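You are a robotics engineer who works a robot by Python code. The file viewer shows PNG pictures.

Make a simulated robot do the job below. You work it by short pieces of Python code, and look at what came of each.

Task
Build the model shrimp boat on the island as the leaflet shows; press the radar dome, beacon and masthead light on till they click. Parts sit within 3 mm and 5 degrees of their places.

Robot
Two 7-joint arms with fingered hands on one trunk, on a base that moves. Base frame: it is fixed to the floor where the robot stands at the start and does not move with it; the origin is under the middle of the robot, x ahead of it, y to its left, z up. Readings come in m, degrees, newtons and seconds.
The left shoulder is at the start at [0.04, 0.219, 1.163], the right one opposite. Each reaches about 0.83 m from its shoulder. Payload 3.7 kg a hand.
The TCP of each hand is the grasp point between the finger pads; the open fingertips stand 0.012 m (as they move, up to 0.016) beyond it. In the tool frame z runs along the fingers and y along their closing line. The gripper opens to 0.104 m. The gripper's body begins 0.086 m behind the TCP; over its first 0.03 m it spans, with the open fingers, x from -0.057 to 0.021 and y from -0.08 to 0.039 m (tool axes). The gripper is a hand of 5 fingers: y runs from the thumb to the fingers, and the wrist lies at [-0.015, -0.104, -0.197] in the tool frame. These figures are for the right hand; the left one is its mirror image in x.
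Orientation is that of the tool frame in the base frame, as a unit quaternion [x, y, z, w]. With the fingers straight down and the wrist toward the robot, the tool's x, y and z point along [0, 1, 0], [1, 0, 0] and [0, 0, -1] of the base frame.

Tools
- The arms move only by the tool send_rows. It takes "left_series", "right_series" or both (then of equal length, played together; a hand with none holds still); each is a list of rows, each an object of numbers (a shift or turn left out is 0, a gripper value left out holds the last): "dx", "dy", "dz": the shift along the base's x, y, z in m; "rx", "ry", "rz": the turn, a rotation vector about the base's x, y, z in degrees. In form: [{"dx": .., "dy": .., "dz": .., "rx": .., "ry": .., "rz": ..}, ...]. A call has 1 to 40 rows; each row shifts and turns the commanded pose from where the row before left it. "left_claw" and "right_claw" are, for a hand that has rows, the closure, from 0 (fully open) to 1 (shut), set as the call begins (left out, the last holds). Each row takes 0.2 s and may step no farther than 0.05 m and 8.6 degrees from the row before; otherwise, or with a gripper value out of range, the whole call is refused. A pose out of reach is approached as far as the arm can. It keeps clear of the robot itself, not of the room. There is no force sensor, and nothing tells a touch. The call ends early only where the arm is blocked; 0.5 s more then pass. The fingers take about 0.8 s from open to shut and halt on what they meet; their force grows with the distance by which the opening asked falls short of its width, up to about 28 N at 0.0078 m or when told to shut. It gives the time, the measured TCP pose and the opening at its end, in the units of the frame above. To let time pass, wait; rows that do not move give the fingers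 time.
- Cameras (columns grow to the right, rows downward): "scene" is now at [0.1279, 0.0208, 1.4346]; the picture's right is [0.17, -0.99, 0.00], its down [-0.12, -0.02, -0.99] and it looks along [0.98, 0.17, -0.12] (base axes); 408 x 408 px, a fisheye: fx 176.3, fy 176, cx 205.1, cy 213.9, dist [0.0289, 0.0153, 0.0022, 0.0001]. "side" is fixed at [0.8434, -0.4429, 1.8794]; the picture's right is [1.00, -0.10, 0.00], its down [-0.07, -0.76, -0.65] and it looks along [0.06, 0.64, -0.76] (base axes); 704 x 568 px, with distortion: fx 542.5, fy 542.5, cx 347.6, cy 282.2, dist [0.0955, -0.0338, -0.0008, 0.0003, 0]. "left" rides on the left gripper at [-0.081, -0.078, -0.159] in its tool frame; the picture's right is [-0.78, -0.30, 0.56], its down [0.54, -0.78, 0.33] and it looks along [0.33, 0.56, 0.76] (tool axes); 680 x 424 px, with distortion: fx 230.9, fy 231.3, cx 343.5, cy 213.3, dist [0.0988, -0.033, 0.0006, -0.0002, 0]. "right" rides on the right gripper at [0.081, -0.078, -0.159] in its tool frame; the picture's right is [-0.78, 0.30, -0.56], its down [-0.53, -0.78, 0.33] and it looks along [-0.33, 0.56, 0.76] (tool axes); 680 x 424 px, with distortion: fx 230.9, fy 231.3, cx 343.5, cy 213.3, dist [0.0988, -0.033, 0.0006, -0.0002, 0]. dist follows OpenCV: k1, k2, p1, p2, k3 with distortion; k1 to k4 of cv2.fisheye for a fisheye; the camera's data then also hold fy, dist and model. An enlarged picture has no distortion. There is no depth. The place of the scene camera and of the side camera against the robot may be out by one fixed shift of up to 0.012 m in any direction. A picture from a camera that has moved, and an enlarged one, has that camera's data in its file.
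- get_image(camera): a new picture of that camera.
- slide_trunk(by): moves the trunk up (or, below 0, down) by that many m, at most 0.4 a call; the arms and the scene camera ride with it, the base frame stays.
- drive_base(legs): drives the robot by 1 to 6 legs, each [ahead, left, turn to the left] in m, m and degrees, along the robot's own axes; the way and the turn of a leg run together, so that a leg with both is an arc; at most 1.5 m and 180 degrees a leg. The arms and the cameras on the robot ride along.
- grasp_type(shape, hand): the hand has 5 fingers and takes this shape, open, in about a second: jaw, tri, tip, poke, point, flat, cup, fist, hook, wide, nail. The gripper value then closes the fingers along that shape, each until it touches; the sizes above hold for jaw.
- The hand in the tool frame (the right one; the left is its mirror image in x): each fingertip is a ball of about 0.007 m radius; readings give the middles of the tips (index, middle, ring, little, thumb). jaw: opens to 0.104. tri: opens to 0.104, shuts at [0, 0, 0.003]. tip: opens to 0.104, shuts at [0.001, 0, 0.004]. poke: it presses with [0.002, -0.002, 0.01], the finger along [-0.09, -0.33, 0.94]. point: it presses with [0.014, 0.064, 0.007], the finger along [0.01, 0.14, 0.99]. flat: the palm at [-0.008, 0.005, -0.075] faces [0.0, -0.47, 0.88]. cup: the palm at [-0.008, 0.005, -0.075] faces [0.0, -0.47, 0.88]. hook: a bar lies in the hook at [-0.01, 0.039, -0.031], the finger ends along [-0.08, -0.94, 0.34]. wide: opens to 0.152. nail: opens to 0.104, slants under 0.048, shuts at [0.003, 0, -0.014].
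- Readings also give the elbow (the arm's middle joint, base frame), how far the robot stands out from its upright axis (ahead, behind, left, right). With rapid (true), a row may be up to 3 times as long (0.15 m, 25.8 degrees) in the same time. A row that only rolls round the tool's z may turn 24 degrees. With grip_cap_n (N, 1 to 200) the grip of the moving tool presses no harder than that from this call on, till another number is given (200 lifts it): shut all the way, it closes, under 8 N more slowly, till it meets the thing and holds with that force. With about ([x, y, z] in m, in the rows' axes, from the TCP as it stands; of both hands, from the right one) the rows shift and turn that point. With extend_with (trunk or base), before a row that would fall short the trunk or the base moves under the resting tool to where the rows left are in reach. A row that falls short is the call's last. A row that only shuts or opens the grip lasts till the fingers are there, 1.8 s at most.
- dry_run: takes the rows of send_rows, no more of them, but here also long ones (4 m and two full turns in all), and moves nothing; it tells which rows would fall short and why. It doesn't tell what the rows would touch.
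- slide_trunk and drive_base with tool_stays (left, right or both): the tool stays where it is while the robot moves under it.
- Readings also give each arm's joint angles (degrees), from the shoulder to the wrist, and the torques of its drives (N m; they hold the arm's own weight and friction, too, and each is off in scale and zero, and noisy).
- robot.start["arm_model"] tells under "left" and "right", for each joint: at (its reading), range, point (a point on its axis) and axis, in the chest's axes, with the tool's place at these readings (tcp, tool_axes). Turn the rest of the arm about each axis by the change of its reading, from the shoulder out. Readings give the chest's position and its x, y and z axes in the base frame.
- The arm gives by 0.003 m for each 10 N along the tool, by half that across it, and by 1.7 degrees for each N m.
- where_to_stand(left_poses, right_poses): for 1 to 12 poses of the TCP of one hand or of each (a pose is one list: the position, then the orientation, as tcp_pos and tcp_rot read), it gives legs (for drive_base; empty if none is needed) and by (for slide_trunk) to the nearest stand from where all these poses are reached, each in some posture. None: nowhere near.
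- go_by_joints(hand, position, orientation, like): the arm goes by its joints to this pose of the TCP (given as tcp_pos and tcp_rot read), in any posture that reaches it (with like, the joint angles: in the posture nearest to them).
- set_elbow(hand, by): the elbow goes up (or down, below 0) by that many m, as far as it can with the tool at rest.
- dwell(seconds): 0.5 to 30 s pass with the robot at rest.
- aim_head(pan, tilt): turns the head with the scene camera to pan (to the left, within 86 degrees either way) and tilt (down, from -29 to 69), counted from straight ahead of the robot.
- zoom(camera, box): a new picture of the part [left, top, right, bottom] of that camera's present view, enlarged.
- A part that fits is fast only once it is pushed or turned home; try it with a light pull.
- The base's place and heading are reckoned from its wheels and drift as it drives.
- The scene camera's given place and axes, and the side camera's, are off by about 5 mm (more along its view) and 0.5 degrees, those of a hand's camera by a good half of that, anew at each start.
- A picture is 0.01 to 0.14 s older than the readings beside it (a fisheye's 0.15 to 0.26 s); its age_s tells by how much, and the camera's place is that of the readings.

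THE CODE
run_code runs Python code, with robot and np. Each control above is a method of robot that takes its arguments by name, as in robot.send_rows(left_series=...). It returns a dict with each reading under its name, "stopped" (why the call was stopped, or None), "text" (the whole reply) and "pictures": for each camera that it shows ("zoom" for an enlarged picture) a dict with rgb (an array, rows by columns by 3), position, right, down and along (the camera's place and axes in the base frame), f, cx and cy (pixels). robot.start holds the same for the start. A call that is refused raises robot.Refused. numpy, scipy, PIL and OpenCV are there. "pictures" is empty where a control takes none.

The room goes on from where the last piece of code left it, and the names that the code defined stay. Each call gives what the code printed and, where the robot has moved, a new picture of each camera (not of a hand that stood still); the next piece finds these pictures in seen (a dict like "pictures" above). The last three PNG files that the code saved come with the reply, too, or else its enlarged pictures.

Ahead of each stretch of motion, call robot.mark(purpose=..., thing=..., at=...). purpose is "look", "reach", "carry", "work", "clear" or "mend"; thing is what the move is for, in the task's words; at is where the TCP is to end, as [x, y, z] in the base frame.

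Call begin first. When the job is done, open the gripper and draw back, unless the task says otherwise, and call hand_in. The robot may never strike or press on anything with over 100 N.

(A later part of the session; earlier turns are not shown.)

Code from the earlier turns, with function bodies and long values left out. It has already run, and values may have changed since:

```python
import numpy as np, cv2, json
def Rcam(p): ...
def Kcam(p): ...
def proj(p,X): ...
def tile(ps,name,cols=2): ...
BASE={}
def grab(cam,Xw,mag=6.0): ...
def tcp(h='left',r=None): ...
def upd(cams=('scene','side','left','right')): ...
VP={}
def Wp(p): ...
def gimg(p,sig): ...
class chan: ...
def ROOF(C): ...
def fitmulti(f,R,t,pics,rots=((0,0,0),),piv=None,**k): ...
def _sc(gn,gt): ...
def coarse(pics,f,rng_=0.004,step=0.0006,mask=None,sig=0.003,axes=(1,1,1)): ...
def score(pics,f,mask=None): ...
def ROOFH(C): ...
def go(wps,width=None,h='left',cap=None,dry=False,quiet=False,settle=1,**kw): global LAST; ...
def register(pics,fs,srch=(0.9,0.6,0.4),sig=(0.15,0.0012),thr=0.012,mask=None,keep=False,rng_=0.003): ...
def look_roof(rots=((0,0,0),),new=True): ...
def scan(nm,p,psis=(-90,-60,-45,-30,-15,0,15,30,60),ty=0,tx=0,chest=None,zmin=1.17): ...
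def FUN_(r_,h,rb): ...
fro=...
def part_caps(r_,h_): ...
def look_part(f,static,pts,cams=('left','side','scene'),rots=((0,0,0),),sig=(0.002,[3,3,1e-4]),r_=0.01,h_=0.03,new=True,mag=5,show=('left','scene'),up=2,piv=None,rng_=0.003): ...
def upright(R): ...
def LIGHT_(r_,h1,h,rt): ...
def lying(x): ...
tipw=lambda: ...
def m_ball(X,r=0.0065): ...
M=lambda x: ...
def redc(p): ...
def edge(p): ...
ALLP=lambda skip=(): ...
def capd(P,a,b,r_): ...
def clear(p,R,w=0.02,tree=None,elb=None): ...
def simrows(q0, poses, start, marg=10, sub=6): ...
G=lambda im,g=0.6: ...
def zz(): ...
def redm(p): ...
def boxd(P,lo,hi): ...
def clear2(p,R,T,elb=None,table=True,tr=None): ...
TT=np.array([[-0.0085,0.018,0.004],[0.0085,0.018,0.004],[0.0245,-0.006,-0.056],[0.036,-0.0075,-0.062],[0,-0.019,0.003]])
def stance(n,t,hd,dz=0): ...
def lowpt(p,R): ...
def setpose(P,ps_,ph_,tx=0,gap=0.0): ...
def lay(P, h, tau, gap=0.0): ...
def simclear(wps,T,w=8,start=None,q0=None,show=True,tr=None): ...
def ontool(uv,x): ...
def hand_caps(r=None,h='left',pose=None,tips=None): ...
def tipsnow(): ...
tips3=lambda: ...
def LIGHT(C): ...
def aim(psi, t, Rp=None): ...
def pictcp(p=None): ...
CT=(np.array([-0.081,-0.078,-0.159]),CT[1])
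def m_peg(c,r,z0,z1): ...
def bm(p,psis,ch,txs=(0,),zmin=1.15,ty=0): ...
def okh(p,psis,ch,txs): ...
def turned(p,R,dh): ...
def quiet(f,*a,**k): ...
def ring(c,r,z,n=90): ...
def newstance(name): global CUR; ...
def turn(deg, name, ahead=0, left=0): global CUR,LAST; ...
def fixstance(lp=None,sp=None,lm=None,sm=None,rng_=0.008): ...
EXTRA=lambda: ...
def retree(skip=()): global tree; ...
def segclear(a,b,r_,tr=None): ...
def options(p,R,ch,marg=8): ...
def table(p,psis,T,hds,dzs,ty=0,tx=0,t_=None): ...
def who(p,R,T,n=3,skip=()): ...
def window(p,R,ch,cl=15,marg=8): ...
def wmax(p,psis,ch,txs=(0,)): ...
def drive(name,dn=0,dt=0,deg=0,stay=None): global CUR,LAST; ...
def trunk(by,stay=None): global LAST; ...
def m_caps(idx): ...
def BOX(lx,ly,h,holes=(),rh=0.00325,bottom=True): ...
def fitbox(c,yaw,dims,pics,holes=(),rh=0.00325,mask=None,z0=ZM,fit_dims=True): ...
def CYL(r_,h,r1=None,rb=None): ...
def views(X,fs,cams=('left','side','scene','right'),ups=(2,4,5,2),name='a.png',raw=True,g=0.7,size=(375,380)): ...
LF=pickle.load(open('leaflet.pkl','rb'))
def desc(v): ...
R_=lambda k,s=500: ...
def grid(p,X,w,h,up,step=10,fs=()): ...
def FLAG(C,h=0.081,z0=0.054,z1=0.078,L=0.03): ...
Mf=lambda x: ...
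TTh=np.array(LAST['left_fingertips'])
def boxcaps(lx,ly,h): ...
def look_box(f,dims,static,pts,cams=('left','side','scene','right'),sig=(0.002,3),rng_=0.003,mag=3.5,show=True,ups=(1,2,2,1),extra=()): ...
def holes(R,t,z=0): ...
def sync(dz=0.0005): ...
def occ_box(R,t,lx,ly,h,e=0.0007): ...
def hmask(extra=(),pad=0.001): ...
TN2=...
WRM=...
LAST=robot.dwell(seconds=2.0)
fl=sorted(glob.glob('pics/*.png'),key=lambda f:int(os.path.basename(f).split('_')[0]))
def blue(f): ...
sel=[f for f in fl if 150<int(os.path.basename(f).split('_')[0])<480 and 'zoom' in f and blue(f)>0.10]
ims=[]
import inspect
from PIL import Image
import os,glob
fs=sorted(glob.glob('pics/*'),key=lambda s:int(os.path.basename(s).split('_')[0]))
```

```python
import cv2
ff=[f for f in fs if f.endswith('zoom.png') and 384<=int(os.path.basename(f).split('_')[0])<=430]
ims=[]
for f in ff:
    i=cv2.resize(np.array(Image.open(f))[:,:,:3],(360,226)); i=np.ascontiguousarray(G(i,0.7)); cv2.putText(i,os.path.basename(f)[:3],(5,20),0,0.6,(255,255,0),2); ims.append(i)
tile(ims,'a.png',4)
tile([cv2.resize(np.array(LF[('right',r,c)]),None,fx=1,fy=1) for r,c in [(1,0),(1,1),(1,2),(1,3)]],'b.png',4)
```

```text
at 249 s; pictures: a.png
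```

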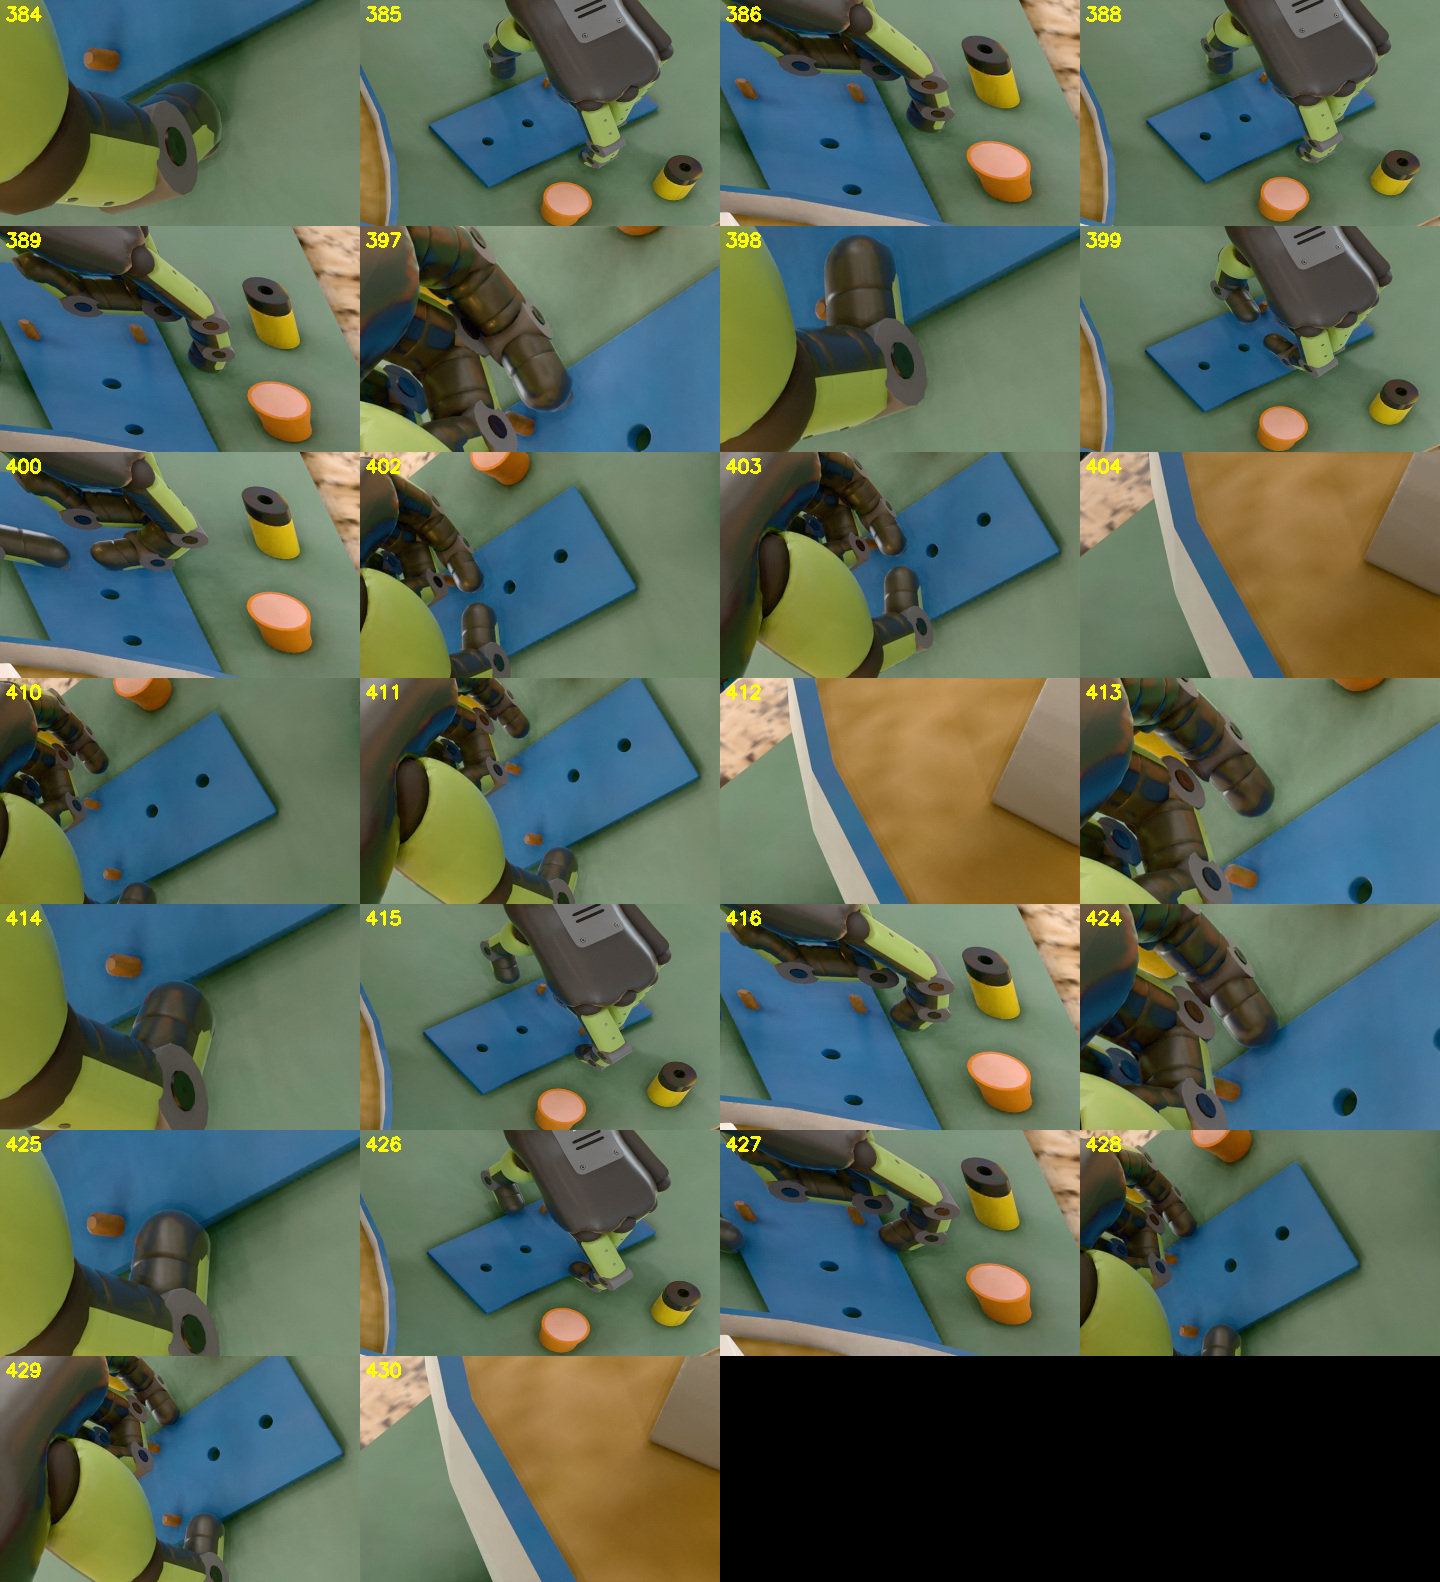

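```python
def ld(n):
    f=glob.glob('pics/%d_*.png'%n); return np.array(Image.open(f[0]))[:,:,:3] if f else None
def sheet(ns,sz=(480,300),nc=3,name='a.png',g=0.65):
    ims=[]
    for n in ns:
        i=ld(n)
        if i is None: continue
        i=np.ascontiguousarray(G(cv2.resize(i,sz),g)); cv2.putText(i,str(n),(5,20),0,0.6,(255,255,0),2); ims.append(i)
    tile(ims,name,nc)
sheet([424,425,426,427,437,438,439,440],(720,450),2)
zs=[int(os.path.basename(f).split('_')[0]) for f in fs if f.endswith('zoom.png')]
print(zs[-40:])
sheet(zs[-24:],(360,226),4,'b.png')
```

```text
[1025, 1032, 1033, 1034, 1035, 1036, 1037, 1038, 1039, 1040, 1041, 1048, 1049, 1050, 1051, 1052, 1053, 1054, 1055, 1056, 1057, 1067, 1068, 1077, 1078, 1079, 1080, 1083, 1088, 1089, 1096, 1097, 1098, 1099, 1105, 1106, 1107, 1113, 1114, 1115]
at 249 s; pictures: a.png, b.png
```

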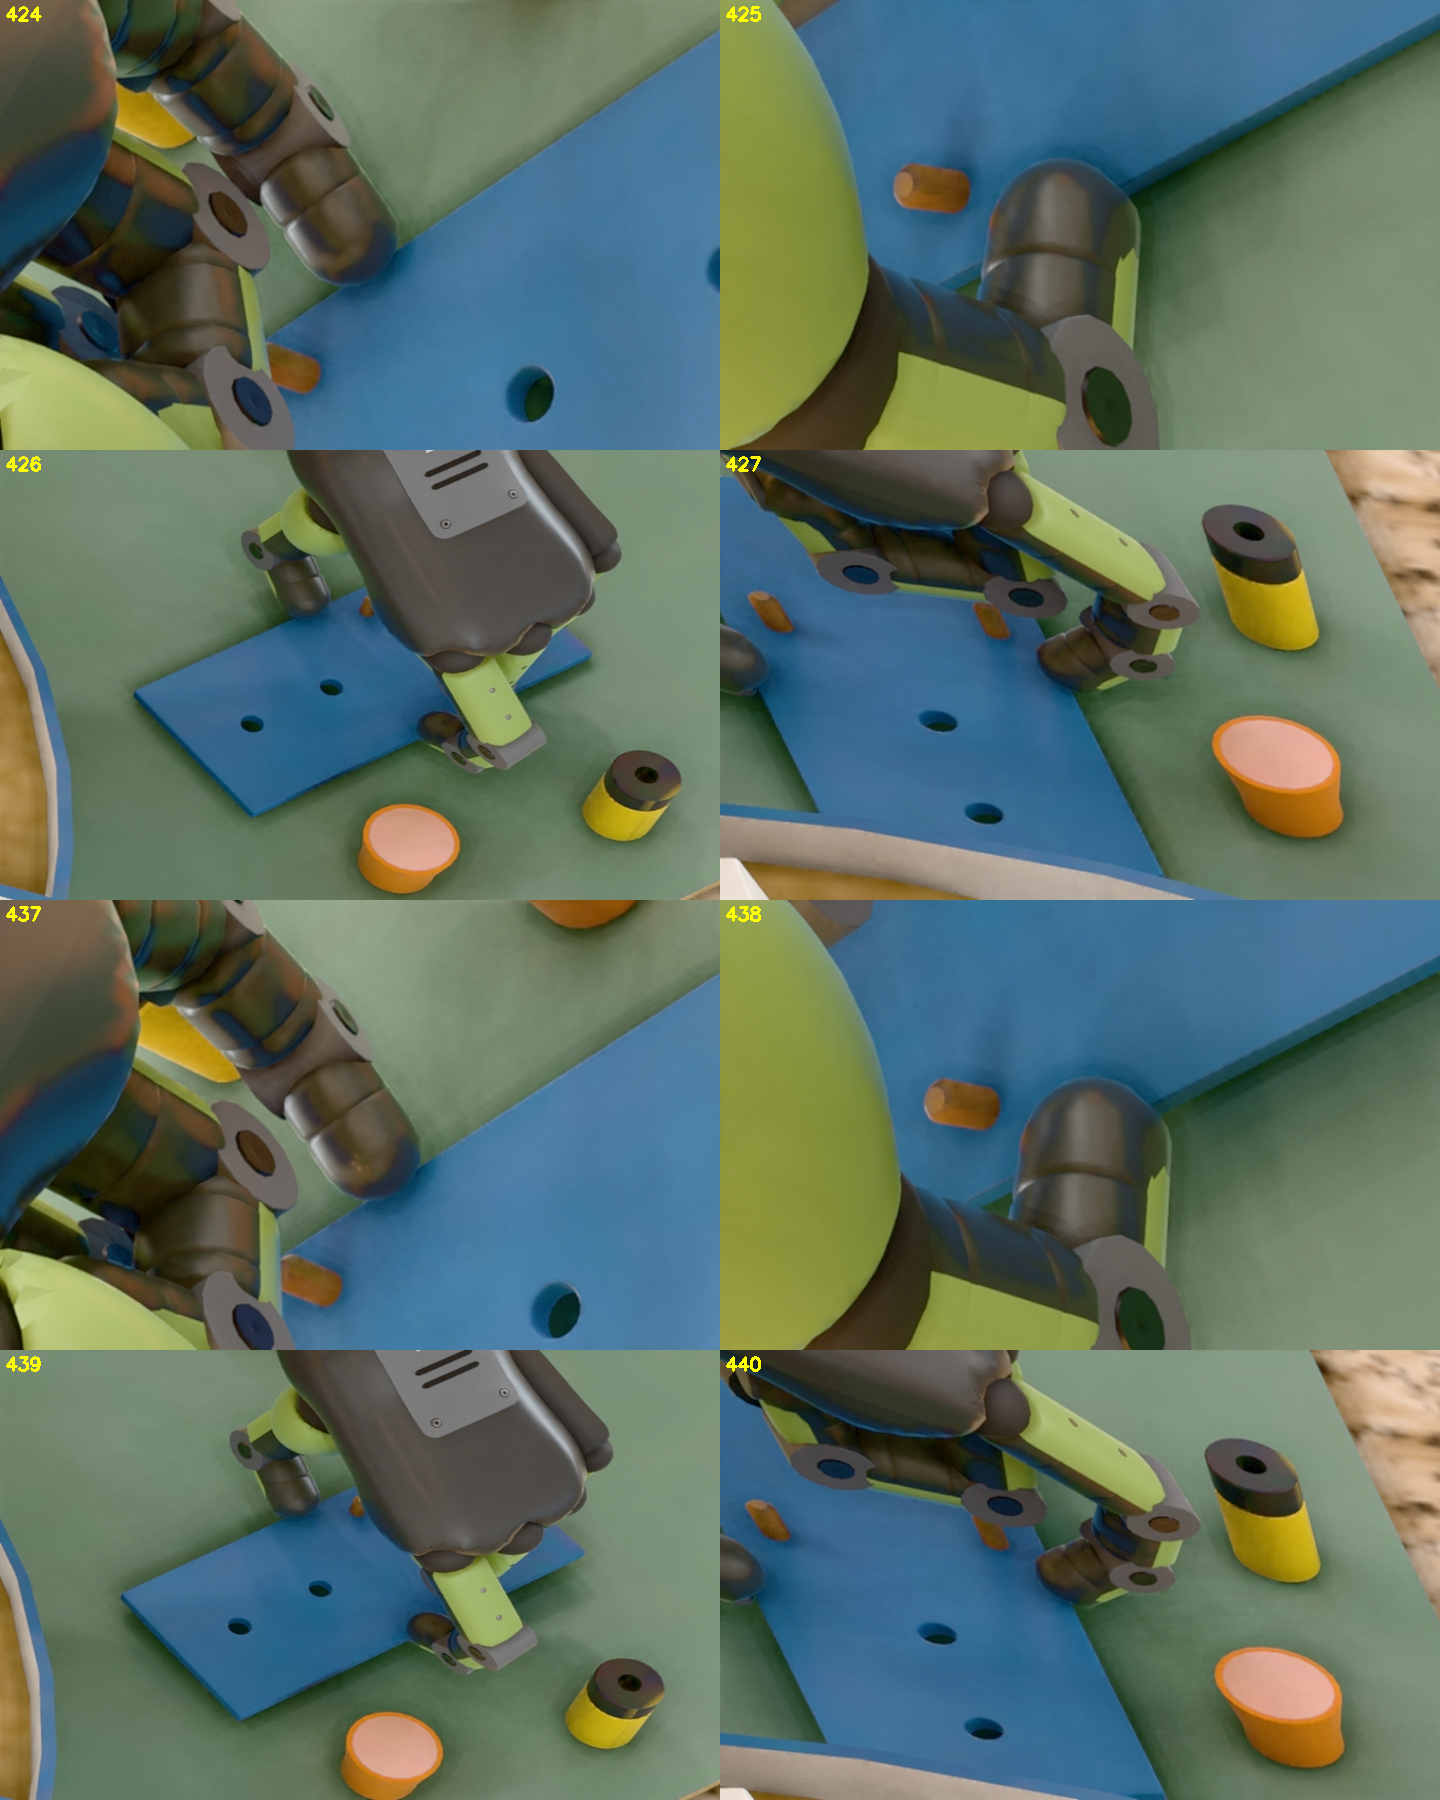

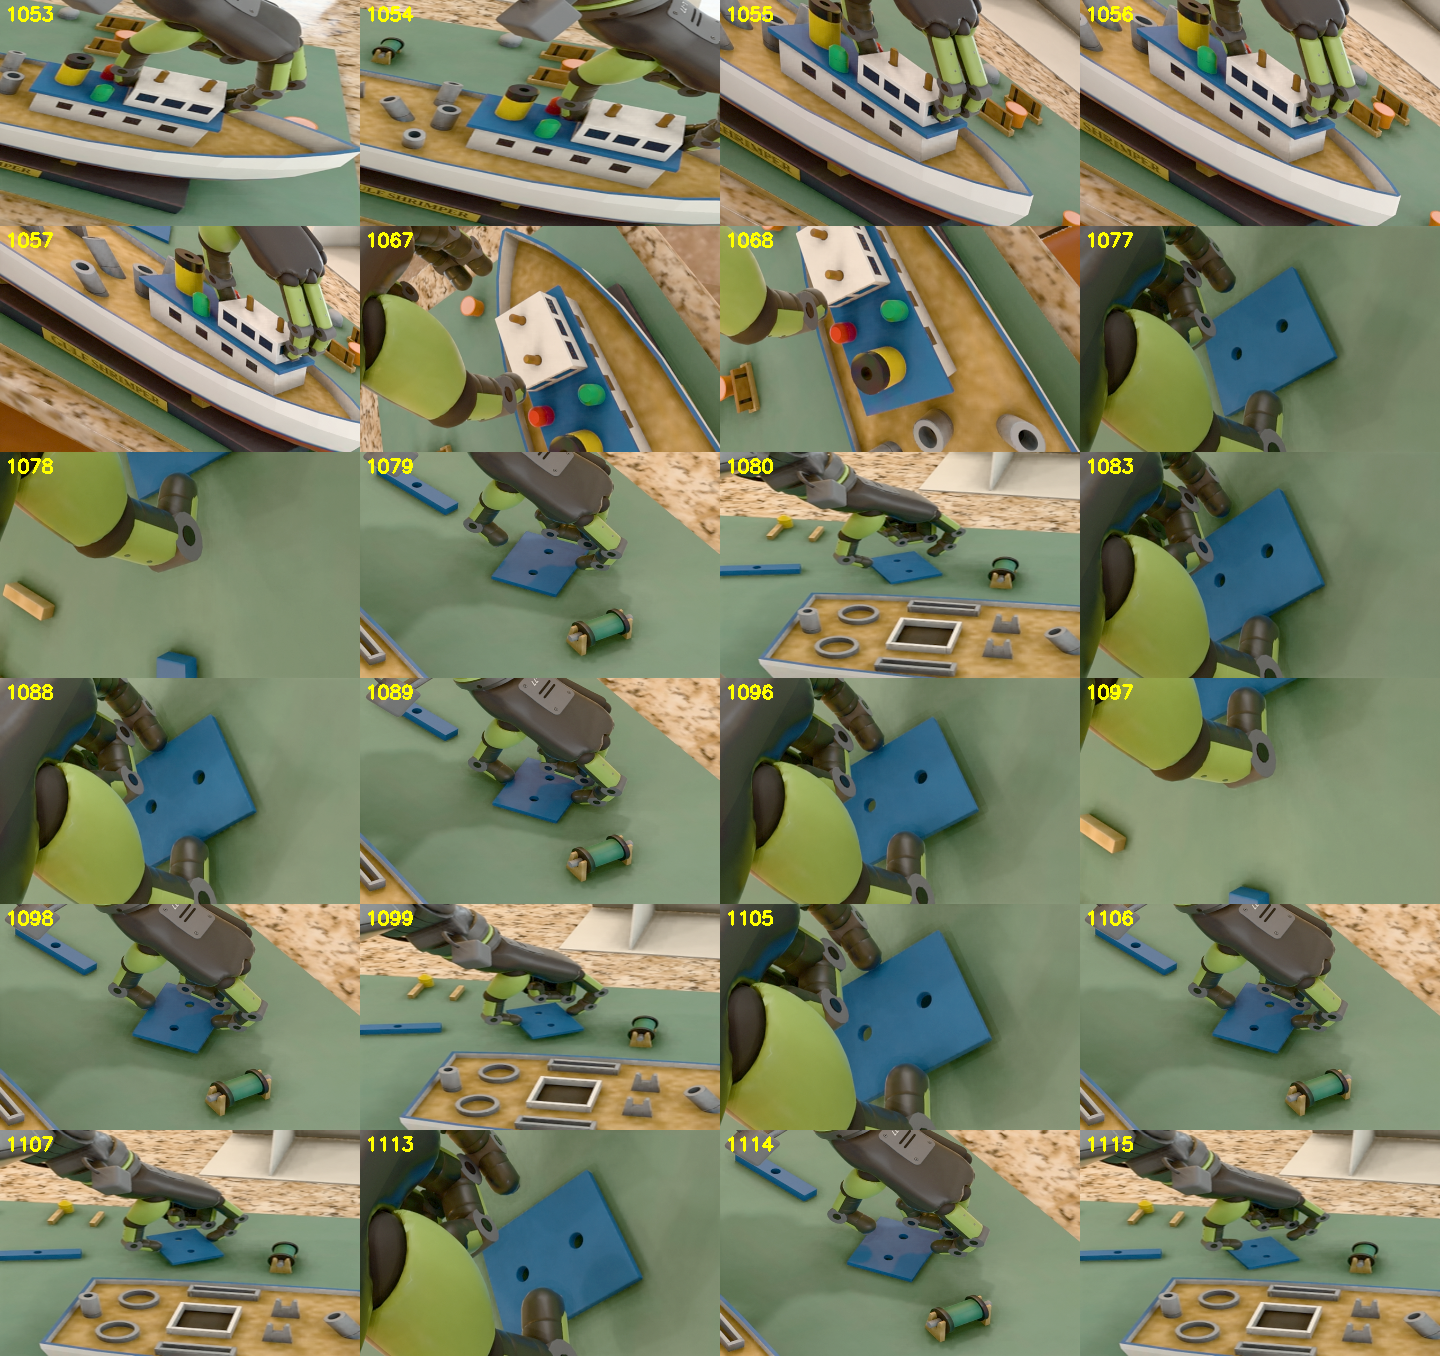

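```python
sheet([1083,1088,1096,1105,1089,1099],(720,450),2)
import json
print(open('pics/424_zoom.json').read()[:600])
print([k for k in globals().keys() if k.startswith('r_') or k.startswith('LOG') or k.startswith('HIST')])
```

```text
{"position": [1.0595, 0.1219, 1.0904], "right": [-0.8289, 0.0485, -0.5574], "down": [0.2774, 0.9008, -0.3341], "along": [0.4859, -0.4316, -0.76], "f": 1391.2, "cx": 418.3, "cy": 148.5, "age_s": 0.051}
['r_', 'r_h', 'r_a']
at 249 s; pictures: a.png
```

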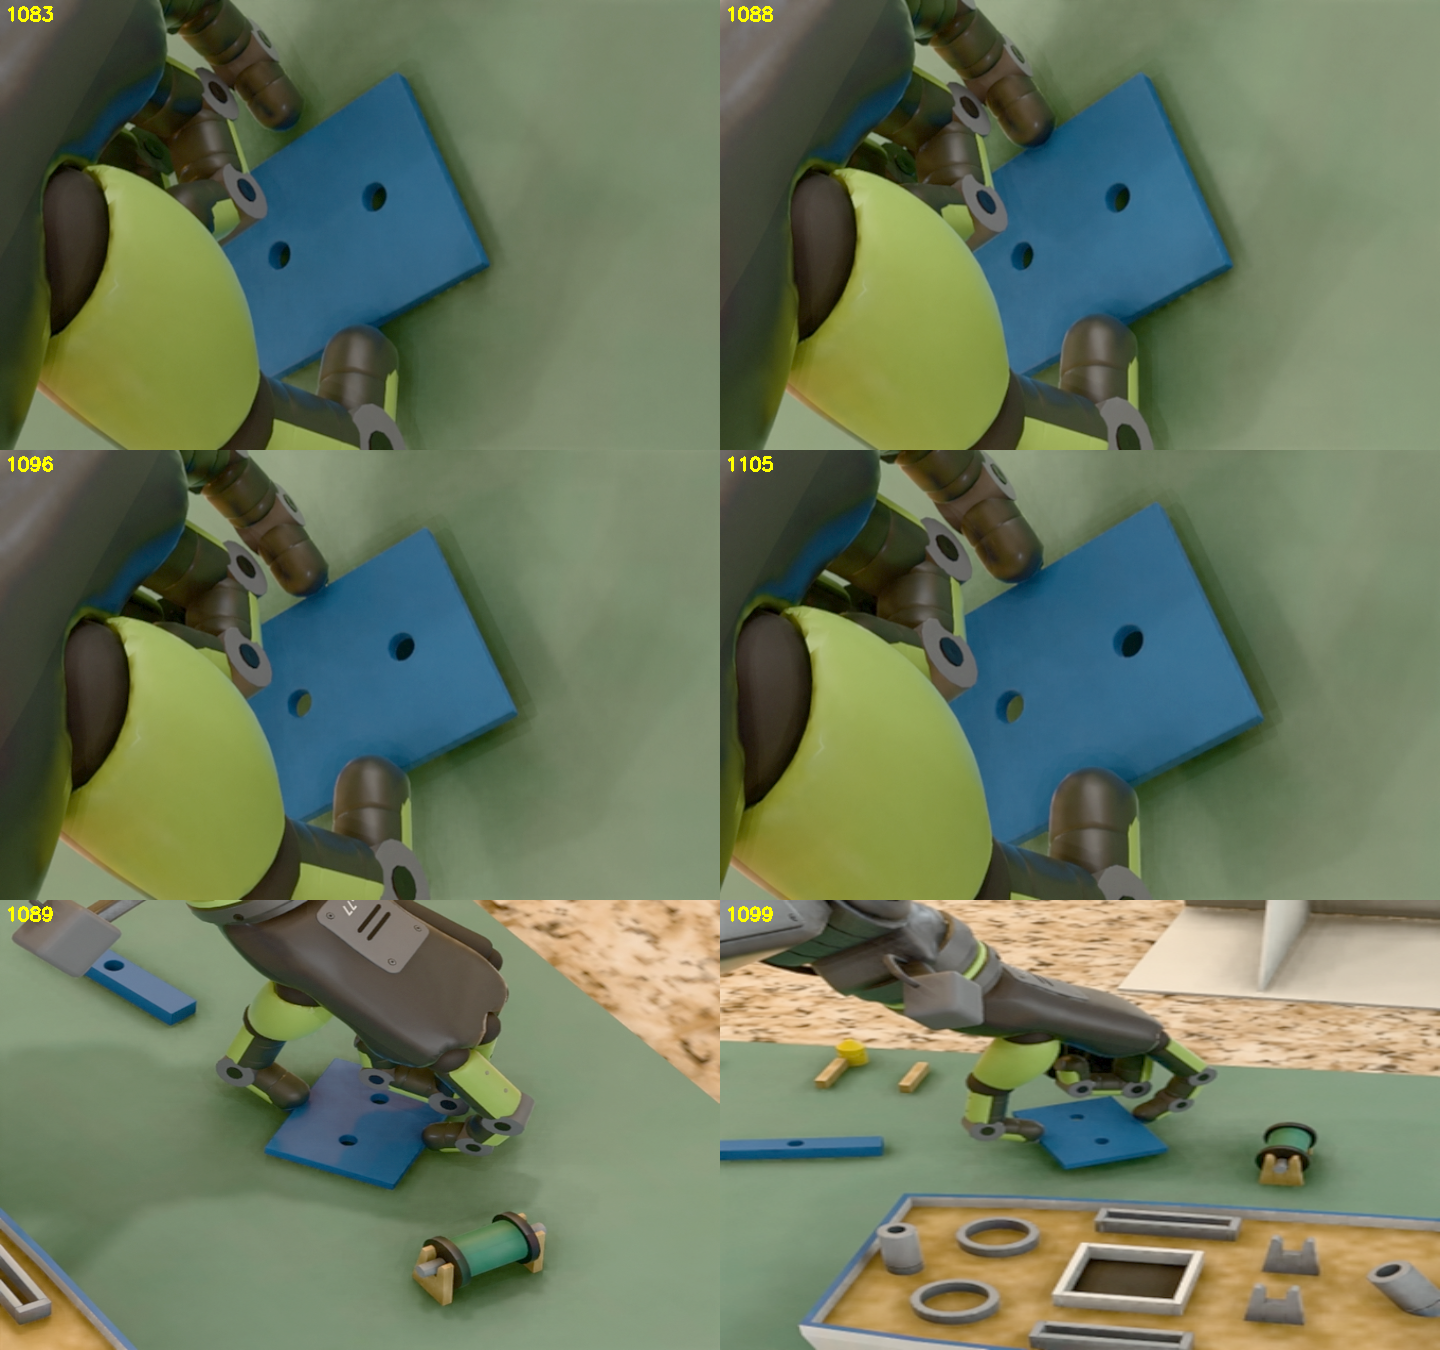

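```python
ls=[int(os.path.basename(f).split('_')[0]) for f in fs if f.endswith('left.png')]
print([n for n in ls if 400<n<560],[n for n in ls if n>1070])
def c2(n,box,s=5):
    i=ld(n)[box[1]:box[3],box[0]:box[2]]; i=np.ascontiguousarray(G(cv2.resize(i,None,fx=s,fy=s,interpolation=cv2.INTER_CUBIC),0.6)); cv2.putText(i,str(n),(5,20),0,0.6,(255,255,0),2); return i
tile([c2(n,(290,180,385,330),3) for n in ls if 415<n<500]+[c2(n,(290,180,385,330),3) for n in ls if 1080<n<1115],'a.png',5)
```

```text
[401, 408, 417, 422, 431, 435, 441, 449, 456, 466, 474, 478, 486, 501, 509, 513, 521, 523, 529, 535, 540, 546, 551] [1075, 1081, 1085, 1090, 1094, 1100, 1103, 1111, 1116, 1119]
at 249 s; pictures: a.png
```

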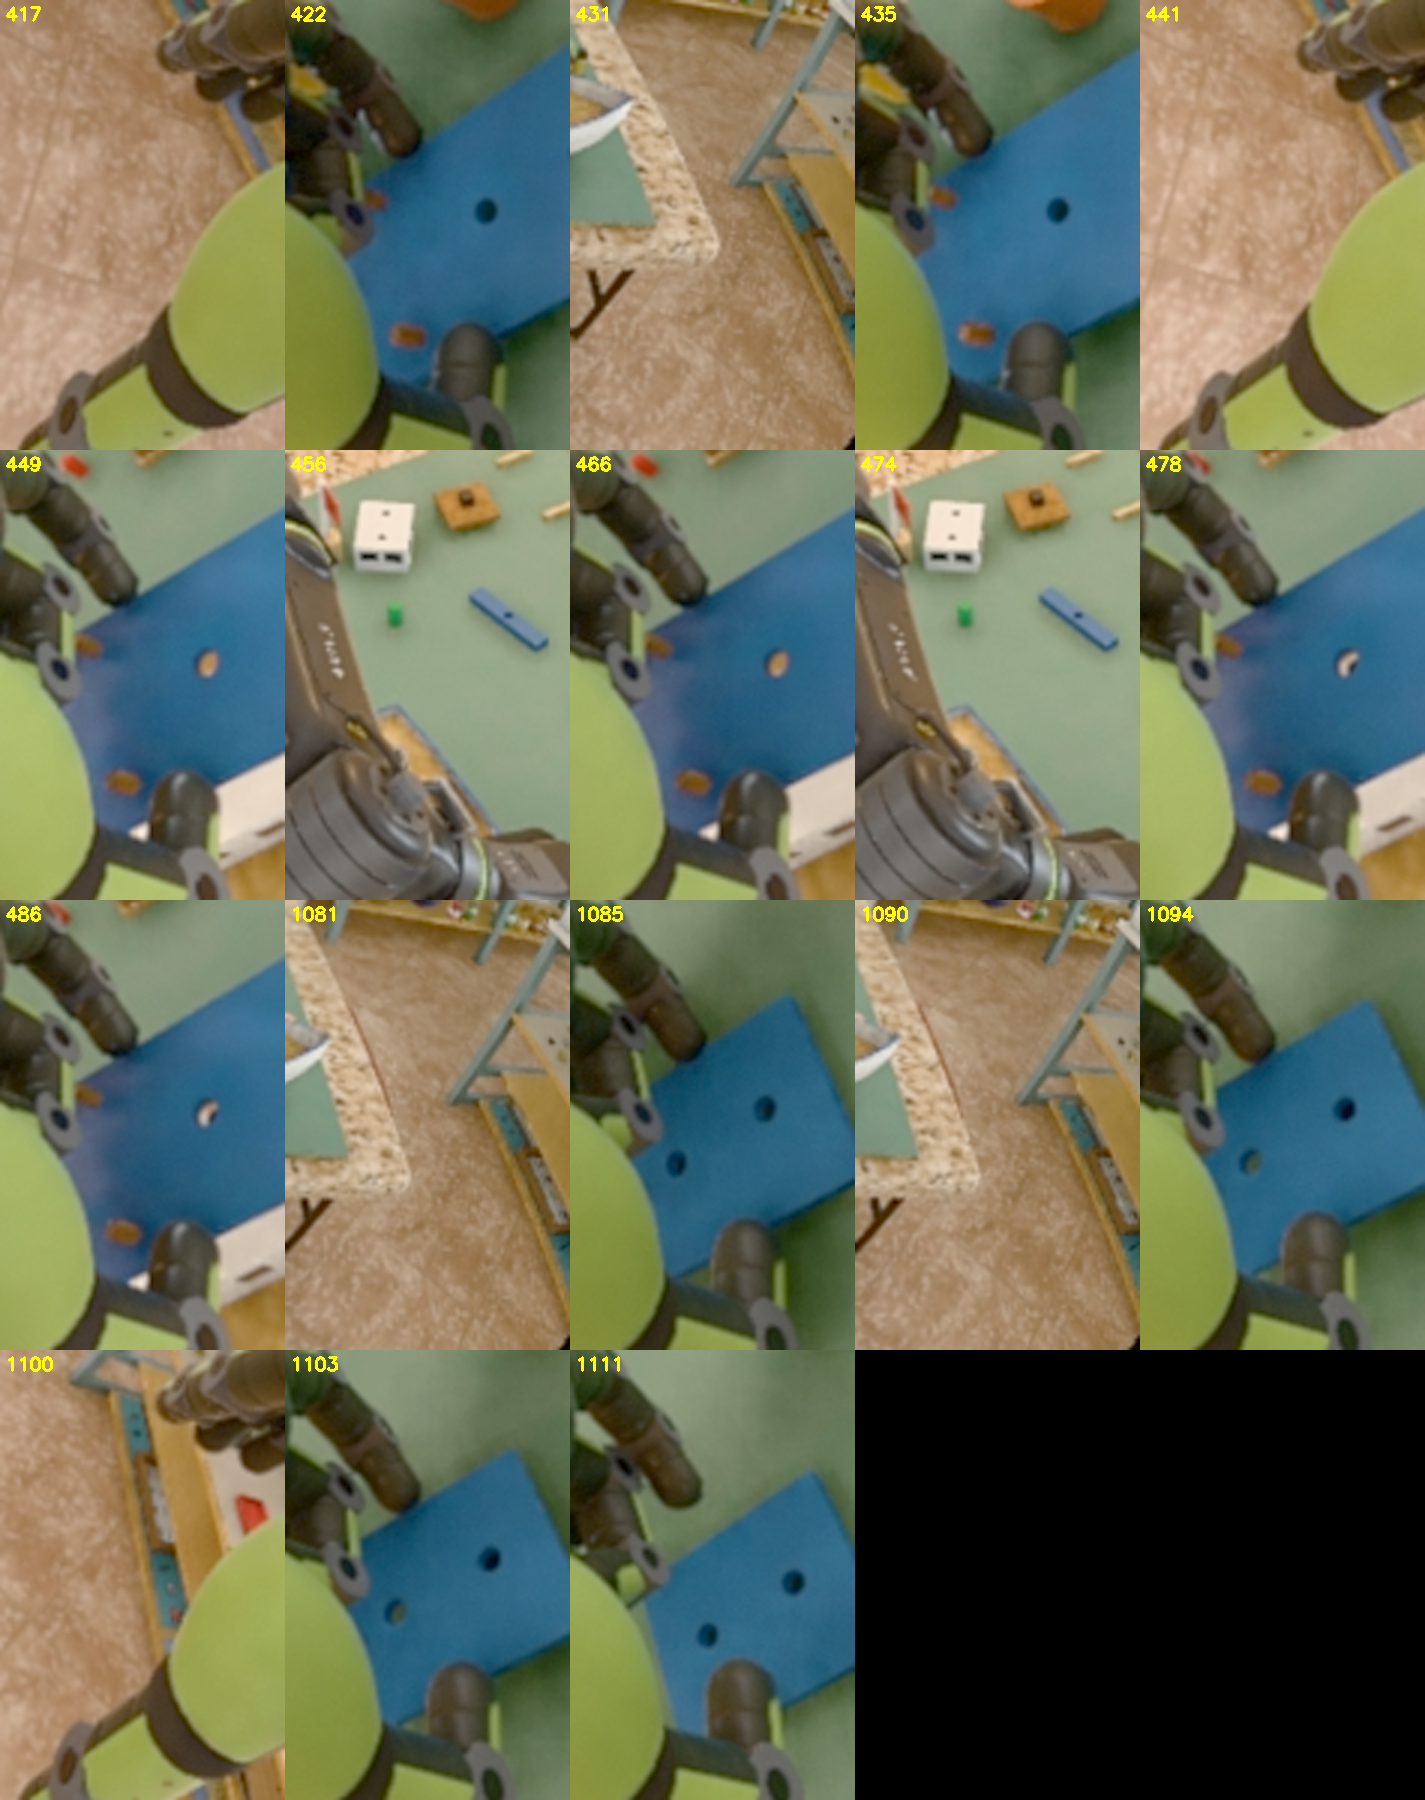

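```python
def c3(n,box,s=3,g=0.55):
    i=ld(n); i=i[box[1]:box[3],box[0]:box[2]]; i=np.ascontiguousarray(G(cv2.resize(i,None,fx=s,fy=s,interpolation=cv2.INTER_CUBIC),g)); cv2.putText(i,str(n),(5,20),0,0.6,(255,255,0),2); return i
print(ld(424).shape,ld(1096).shape,ld(427).shape)
T=np.array(LAST['left_fingertips']); p,R=tcp()
pi_=p+R@T[0]; pt_=p+R@T[4]
a=[grab('left',pi_),grab('left',pt_),grab('side',(pi_+pt_)/2),grab('scene',(pi_+pt_)/2)]
def cc(pp,X,w,h,s):
    u,v=proj(Wp(pp),X); u=int(u); v=int(v); i=pp['rgb'][max(0,v-h//2):v+h//2,max(0,u-w//2):u+w//2]; return np.ascontiguousarray(G(cv2.resize(i,None,fx=s,fy=s,interpolation=cv2.INTER_CUBIC),0.55))
tile([c3(424,(270,140,430,300)),c3(437,(290,150,450,310)),c3(1096,(240,70,347,177),4.5),cc(a[0],pi_,160,160,3),cc(a[1],pt_,160,160,3),cc(a[2],(pi_+pt_)/2,240,240,2),cc(a[3],(pi_+pt_)/2,160,160,3),c3(1056,(480,150,640,310)),c3(427,(300,140,460,300))],'a.png',3)
```

```text
(423, 680, 3) (423, 680, 3) (423, 680, 3)
at 249 s; pictures: a.png
```

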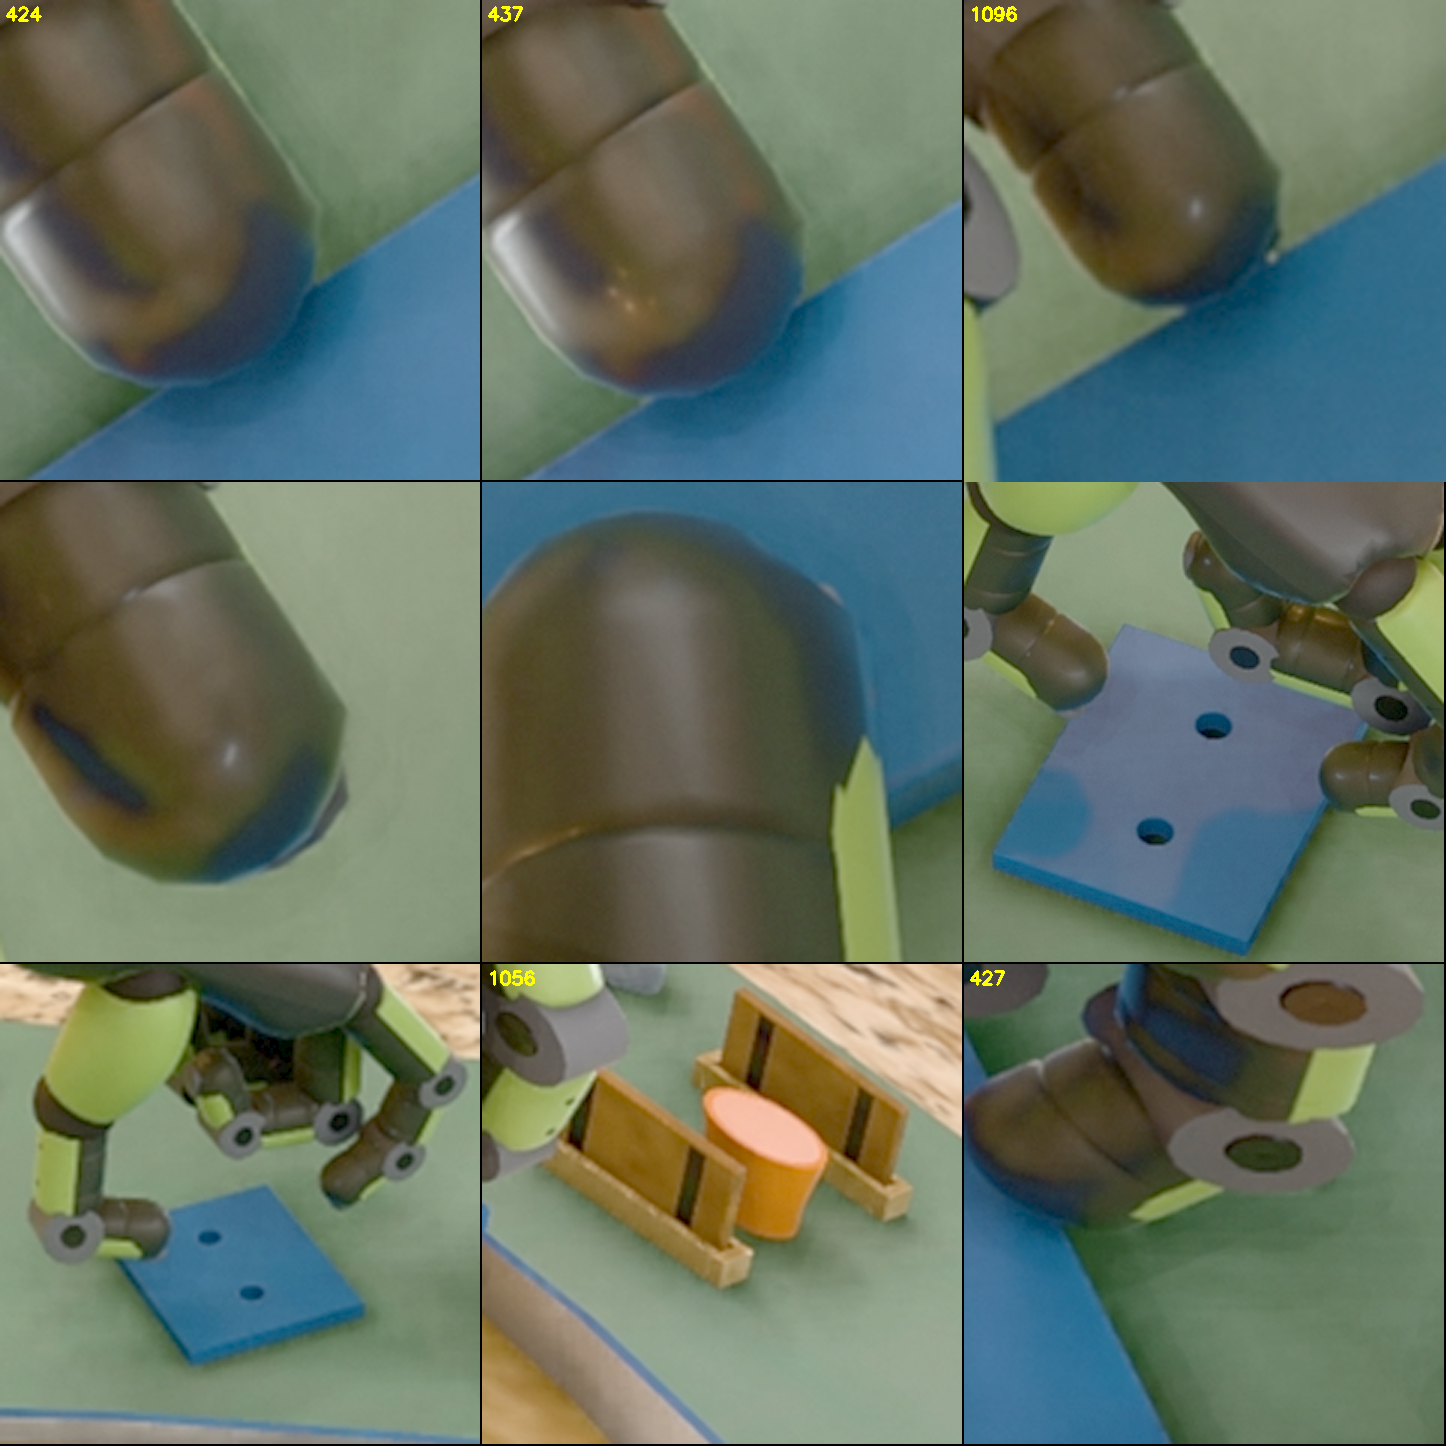

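```python
sheet([n for n in zs if 340<=n<=390],(360,226),4)
print(CT)
```

```text
(array([-0.081, -0.078, -0.159]), array([[-0.7763,  0.5355,  0.3324],
       [-0.2989, -0.7771,  0.5539],
       [ 0.5549,  0.3307,  0.7634]]))
at 249 s; pictures: a.png
```

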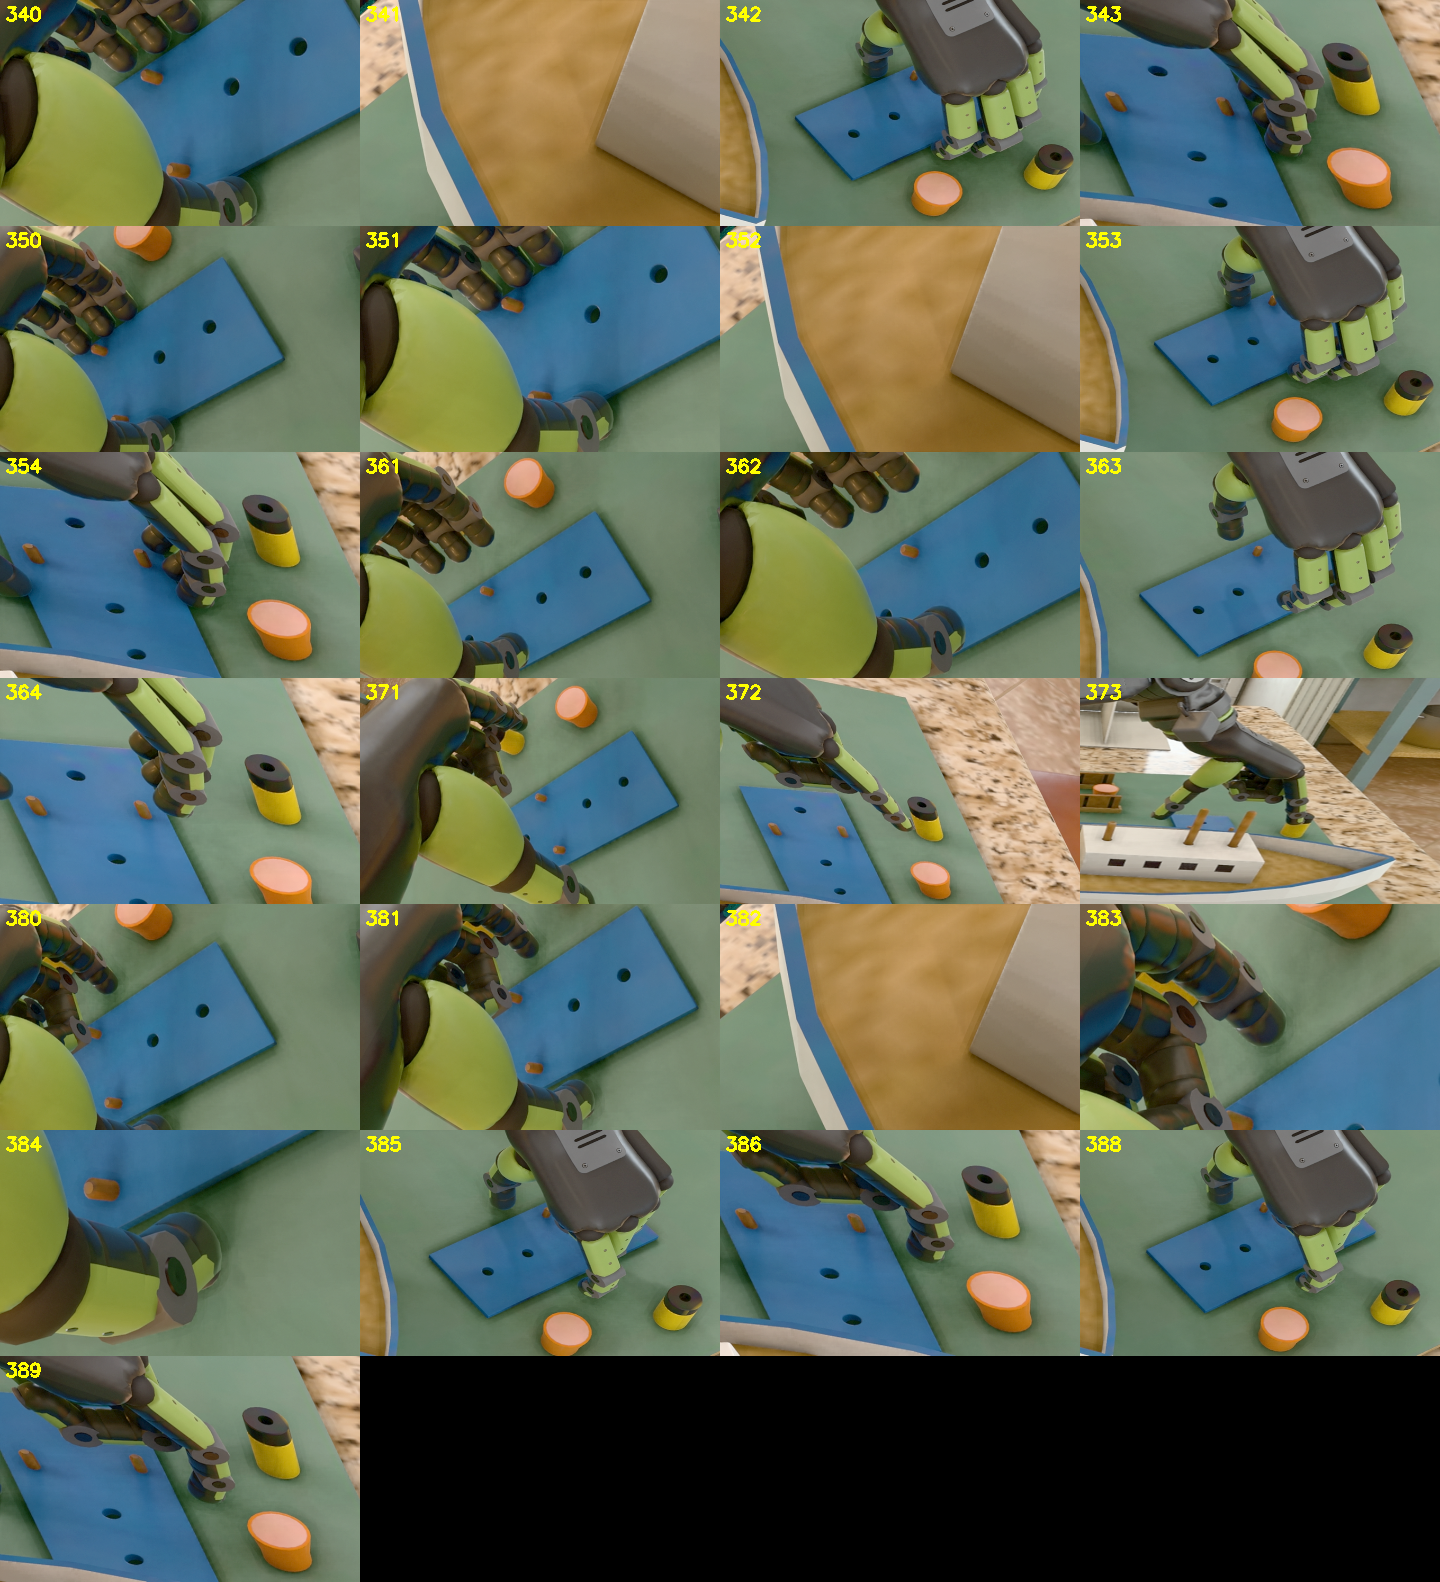

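```python
def tp(n):
    j=json.load(open('pics/%d_zoom.json'%n)); k=('T',0); VP[k]=(CT[0].copy(),CT[1].copy())
    return dict(rgb=ld(n),position=CT[0],right=CT[1][:,0],down=CT[1][:,1],along=CT[1][:,2],f=j['f'],cx=j['cx'],cy=j['cy'],cam='left',st='w',vid=k)
def ray(p,u,v):
    d=CT[1]@np.array([(u-p['cx'])/p['f'],(v-p['cy'])/p['f'],1]); return d/np.linalg.norm(d)
def onx(p,u,v,x=-0.001):
    d=ray(p,u,v); return CT[0]+d*(x-CT[0][0])/d[0]
def onz(p,u,v,z):
    d=ray(p,u,v); return CT[0]+d*(z-CT[0][2])/d[2]
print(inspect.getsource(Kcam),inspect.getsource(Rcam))
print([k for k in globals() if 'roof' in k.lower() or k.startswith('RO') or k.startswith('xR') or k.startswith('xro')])
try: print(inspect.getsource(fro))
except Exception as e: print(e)
print(fro.__closure__ and [c.cell_contents for c in fro.__closure__])
for n in (424,425,428,429,437,438,1088,1096,1105): print(n,{k:v for k,v in json.load(open('pics/%d_zoom.json'%n)).items() if k in('f','cx','cy','position')})
sheet([428,429,1088,1105],(680,423),2)
```

```text
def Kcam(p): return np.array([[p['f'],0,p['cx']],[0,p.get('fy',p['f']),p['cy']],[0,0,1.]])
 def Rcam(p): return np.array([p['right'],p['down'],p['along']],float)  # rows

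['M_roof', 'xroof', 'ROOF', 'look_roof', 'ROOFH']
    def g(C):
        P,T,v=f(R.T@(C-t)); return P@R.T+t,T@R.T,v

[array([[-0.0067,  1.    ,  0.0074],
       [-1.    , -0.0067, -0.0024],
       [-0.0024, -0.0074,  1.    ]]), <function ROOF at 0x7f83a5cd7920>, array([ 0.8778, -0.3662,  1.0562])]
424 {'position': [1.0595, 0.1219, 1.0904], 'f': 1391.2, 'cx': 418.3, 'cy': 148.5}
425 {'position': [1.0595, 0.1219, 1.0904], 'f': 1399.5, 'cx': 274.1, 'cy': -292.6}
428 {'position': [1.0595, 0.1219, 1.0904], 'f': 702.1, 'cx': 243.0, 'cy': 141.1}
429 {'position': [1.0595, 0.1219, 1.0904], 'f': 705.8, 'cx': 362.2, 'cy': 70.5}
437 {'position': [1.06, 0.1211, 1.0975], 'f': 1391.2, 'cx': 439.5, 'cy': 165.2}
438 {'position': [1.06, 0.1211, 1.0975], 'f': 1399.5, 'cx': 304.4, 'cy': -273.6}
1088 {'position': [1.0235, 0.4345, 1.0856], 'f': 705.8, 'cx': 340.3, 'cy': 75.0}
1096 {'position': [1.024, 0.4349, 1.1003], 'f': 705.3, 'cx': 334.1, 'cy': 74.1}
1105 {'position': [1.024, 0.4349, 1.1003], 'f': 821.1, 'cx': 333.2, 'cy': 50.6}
at 249 s; pictures: a.png
```

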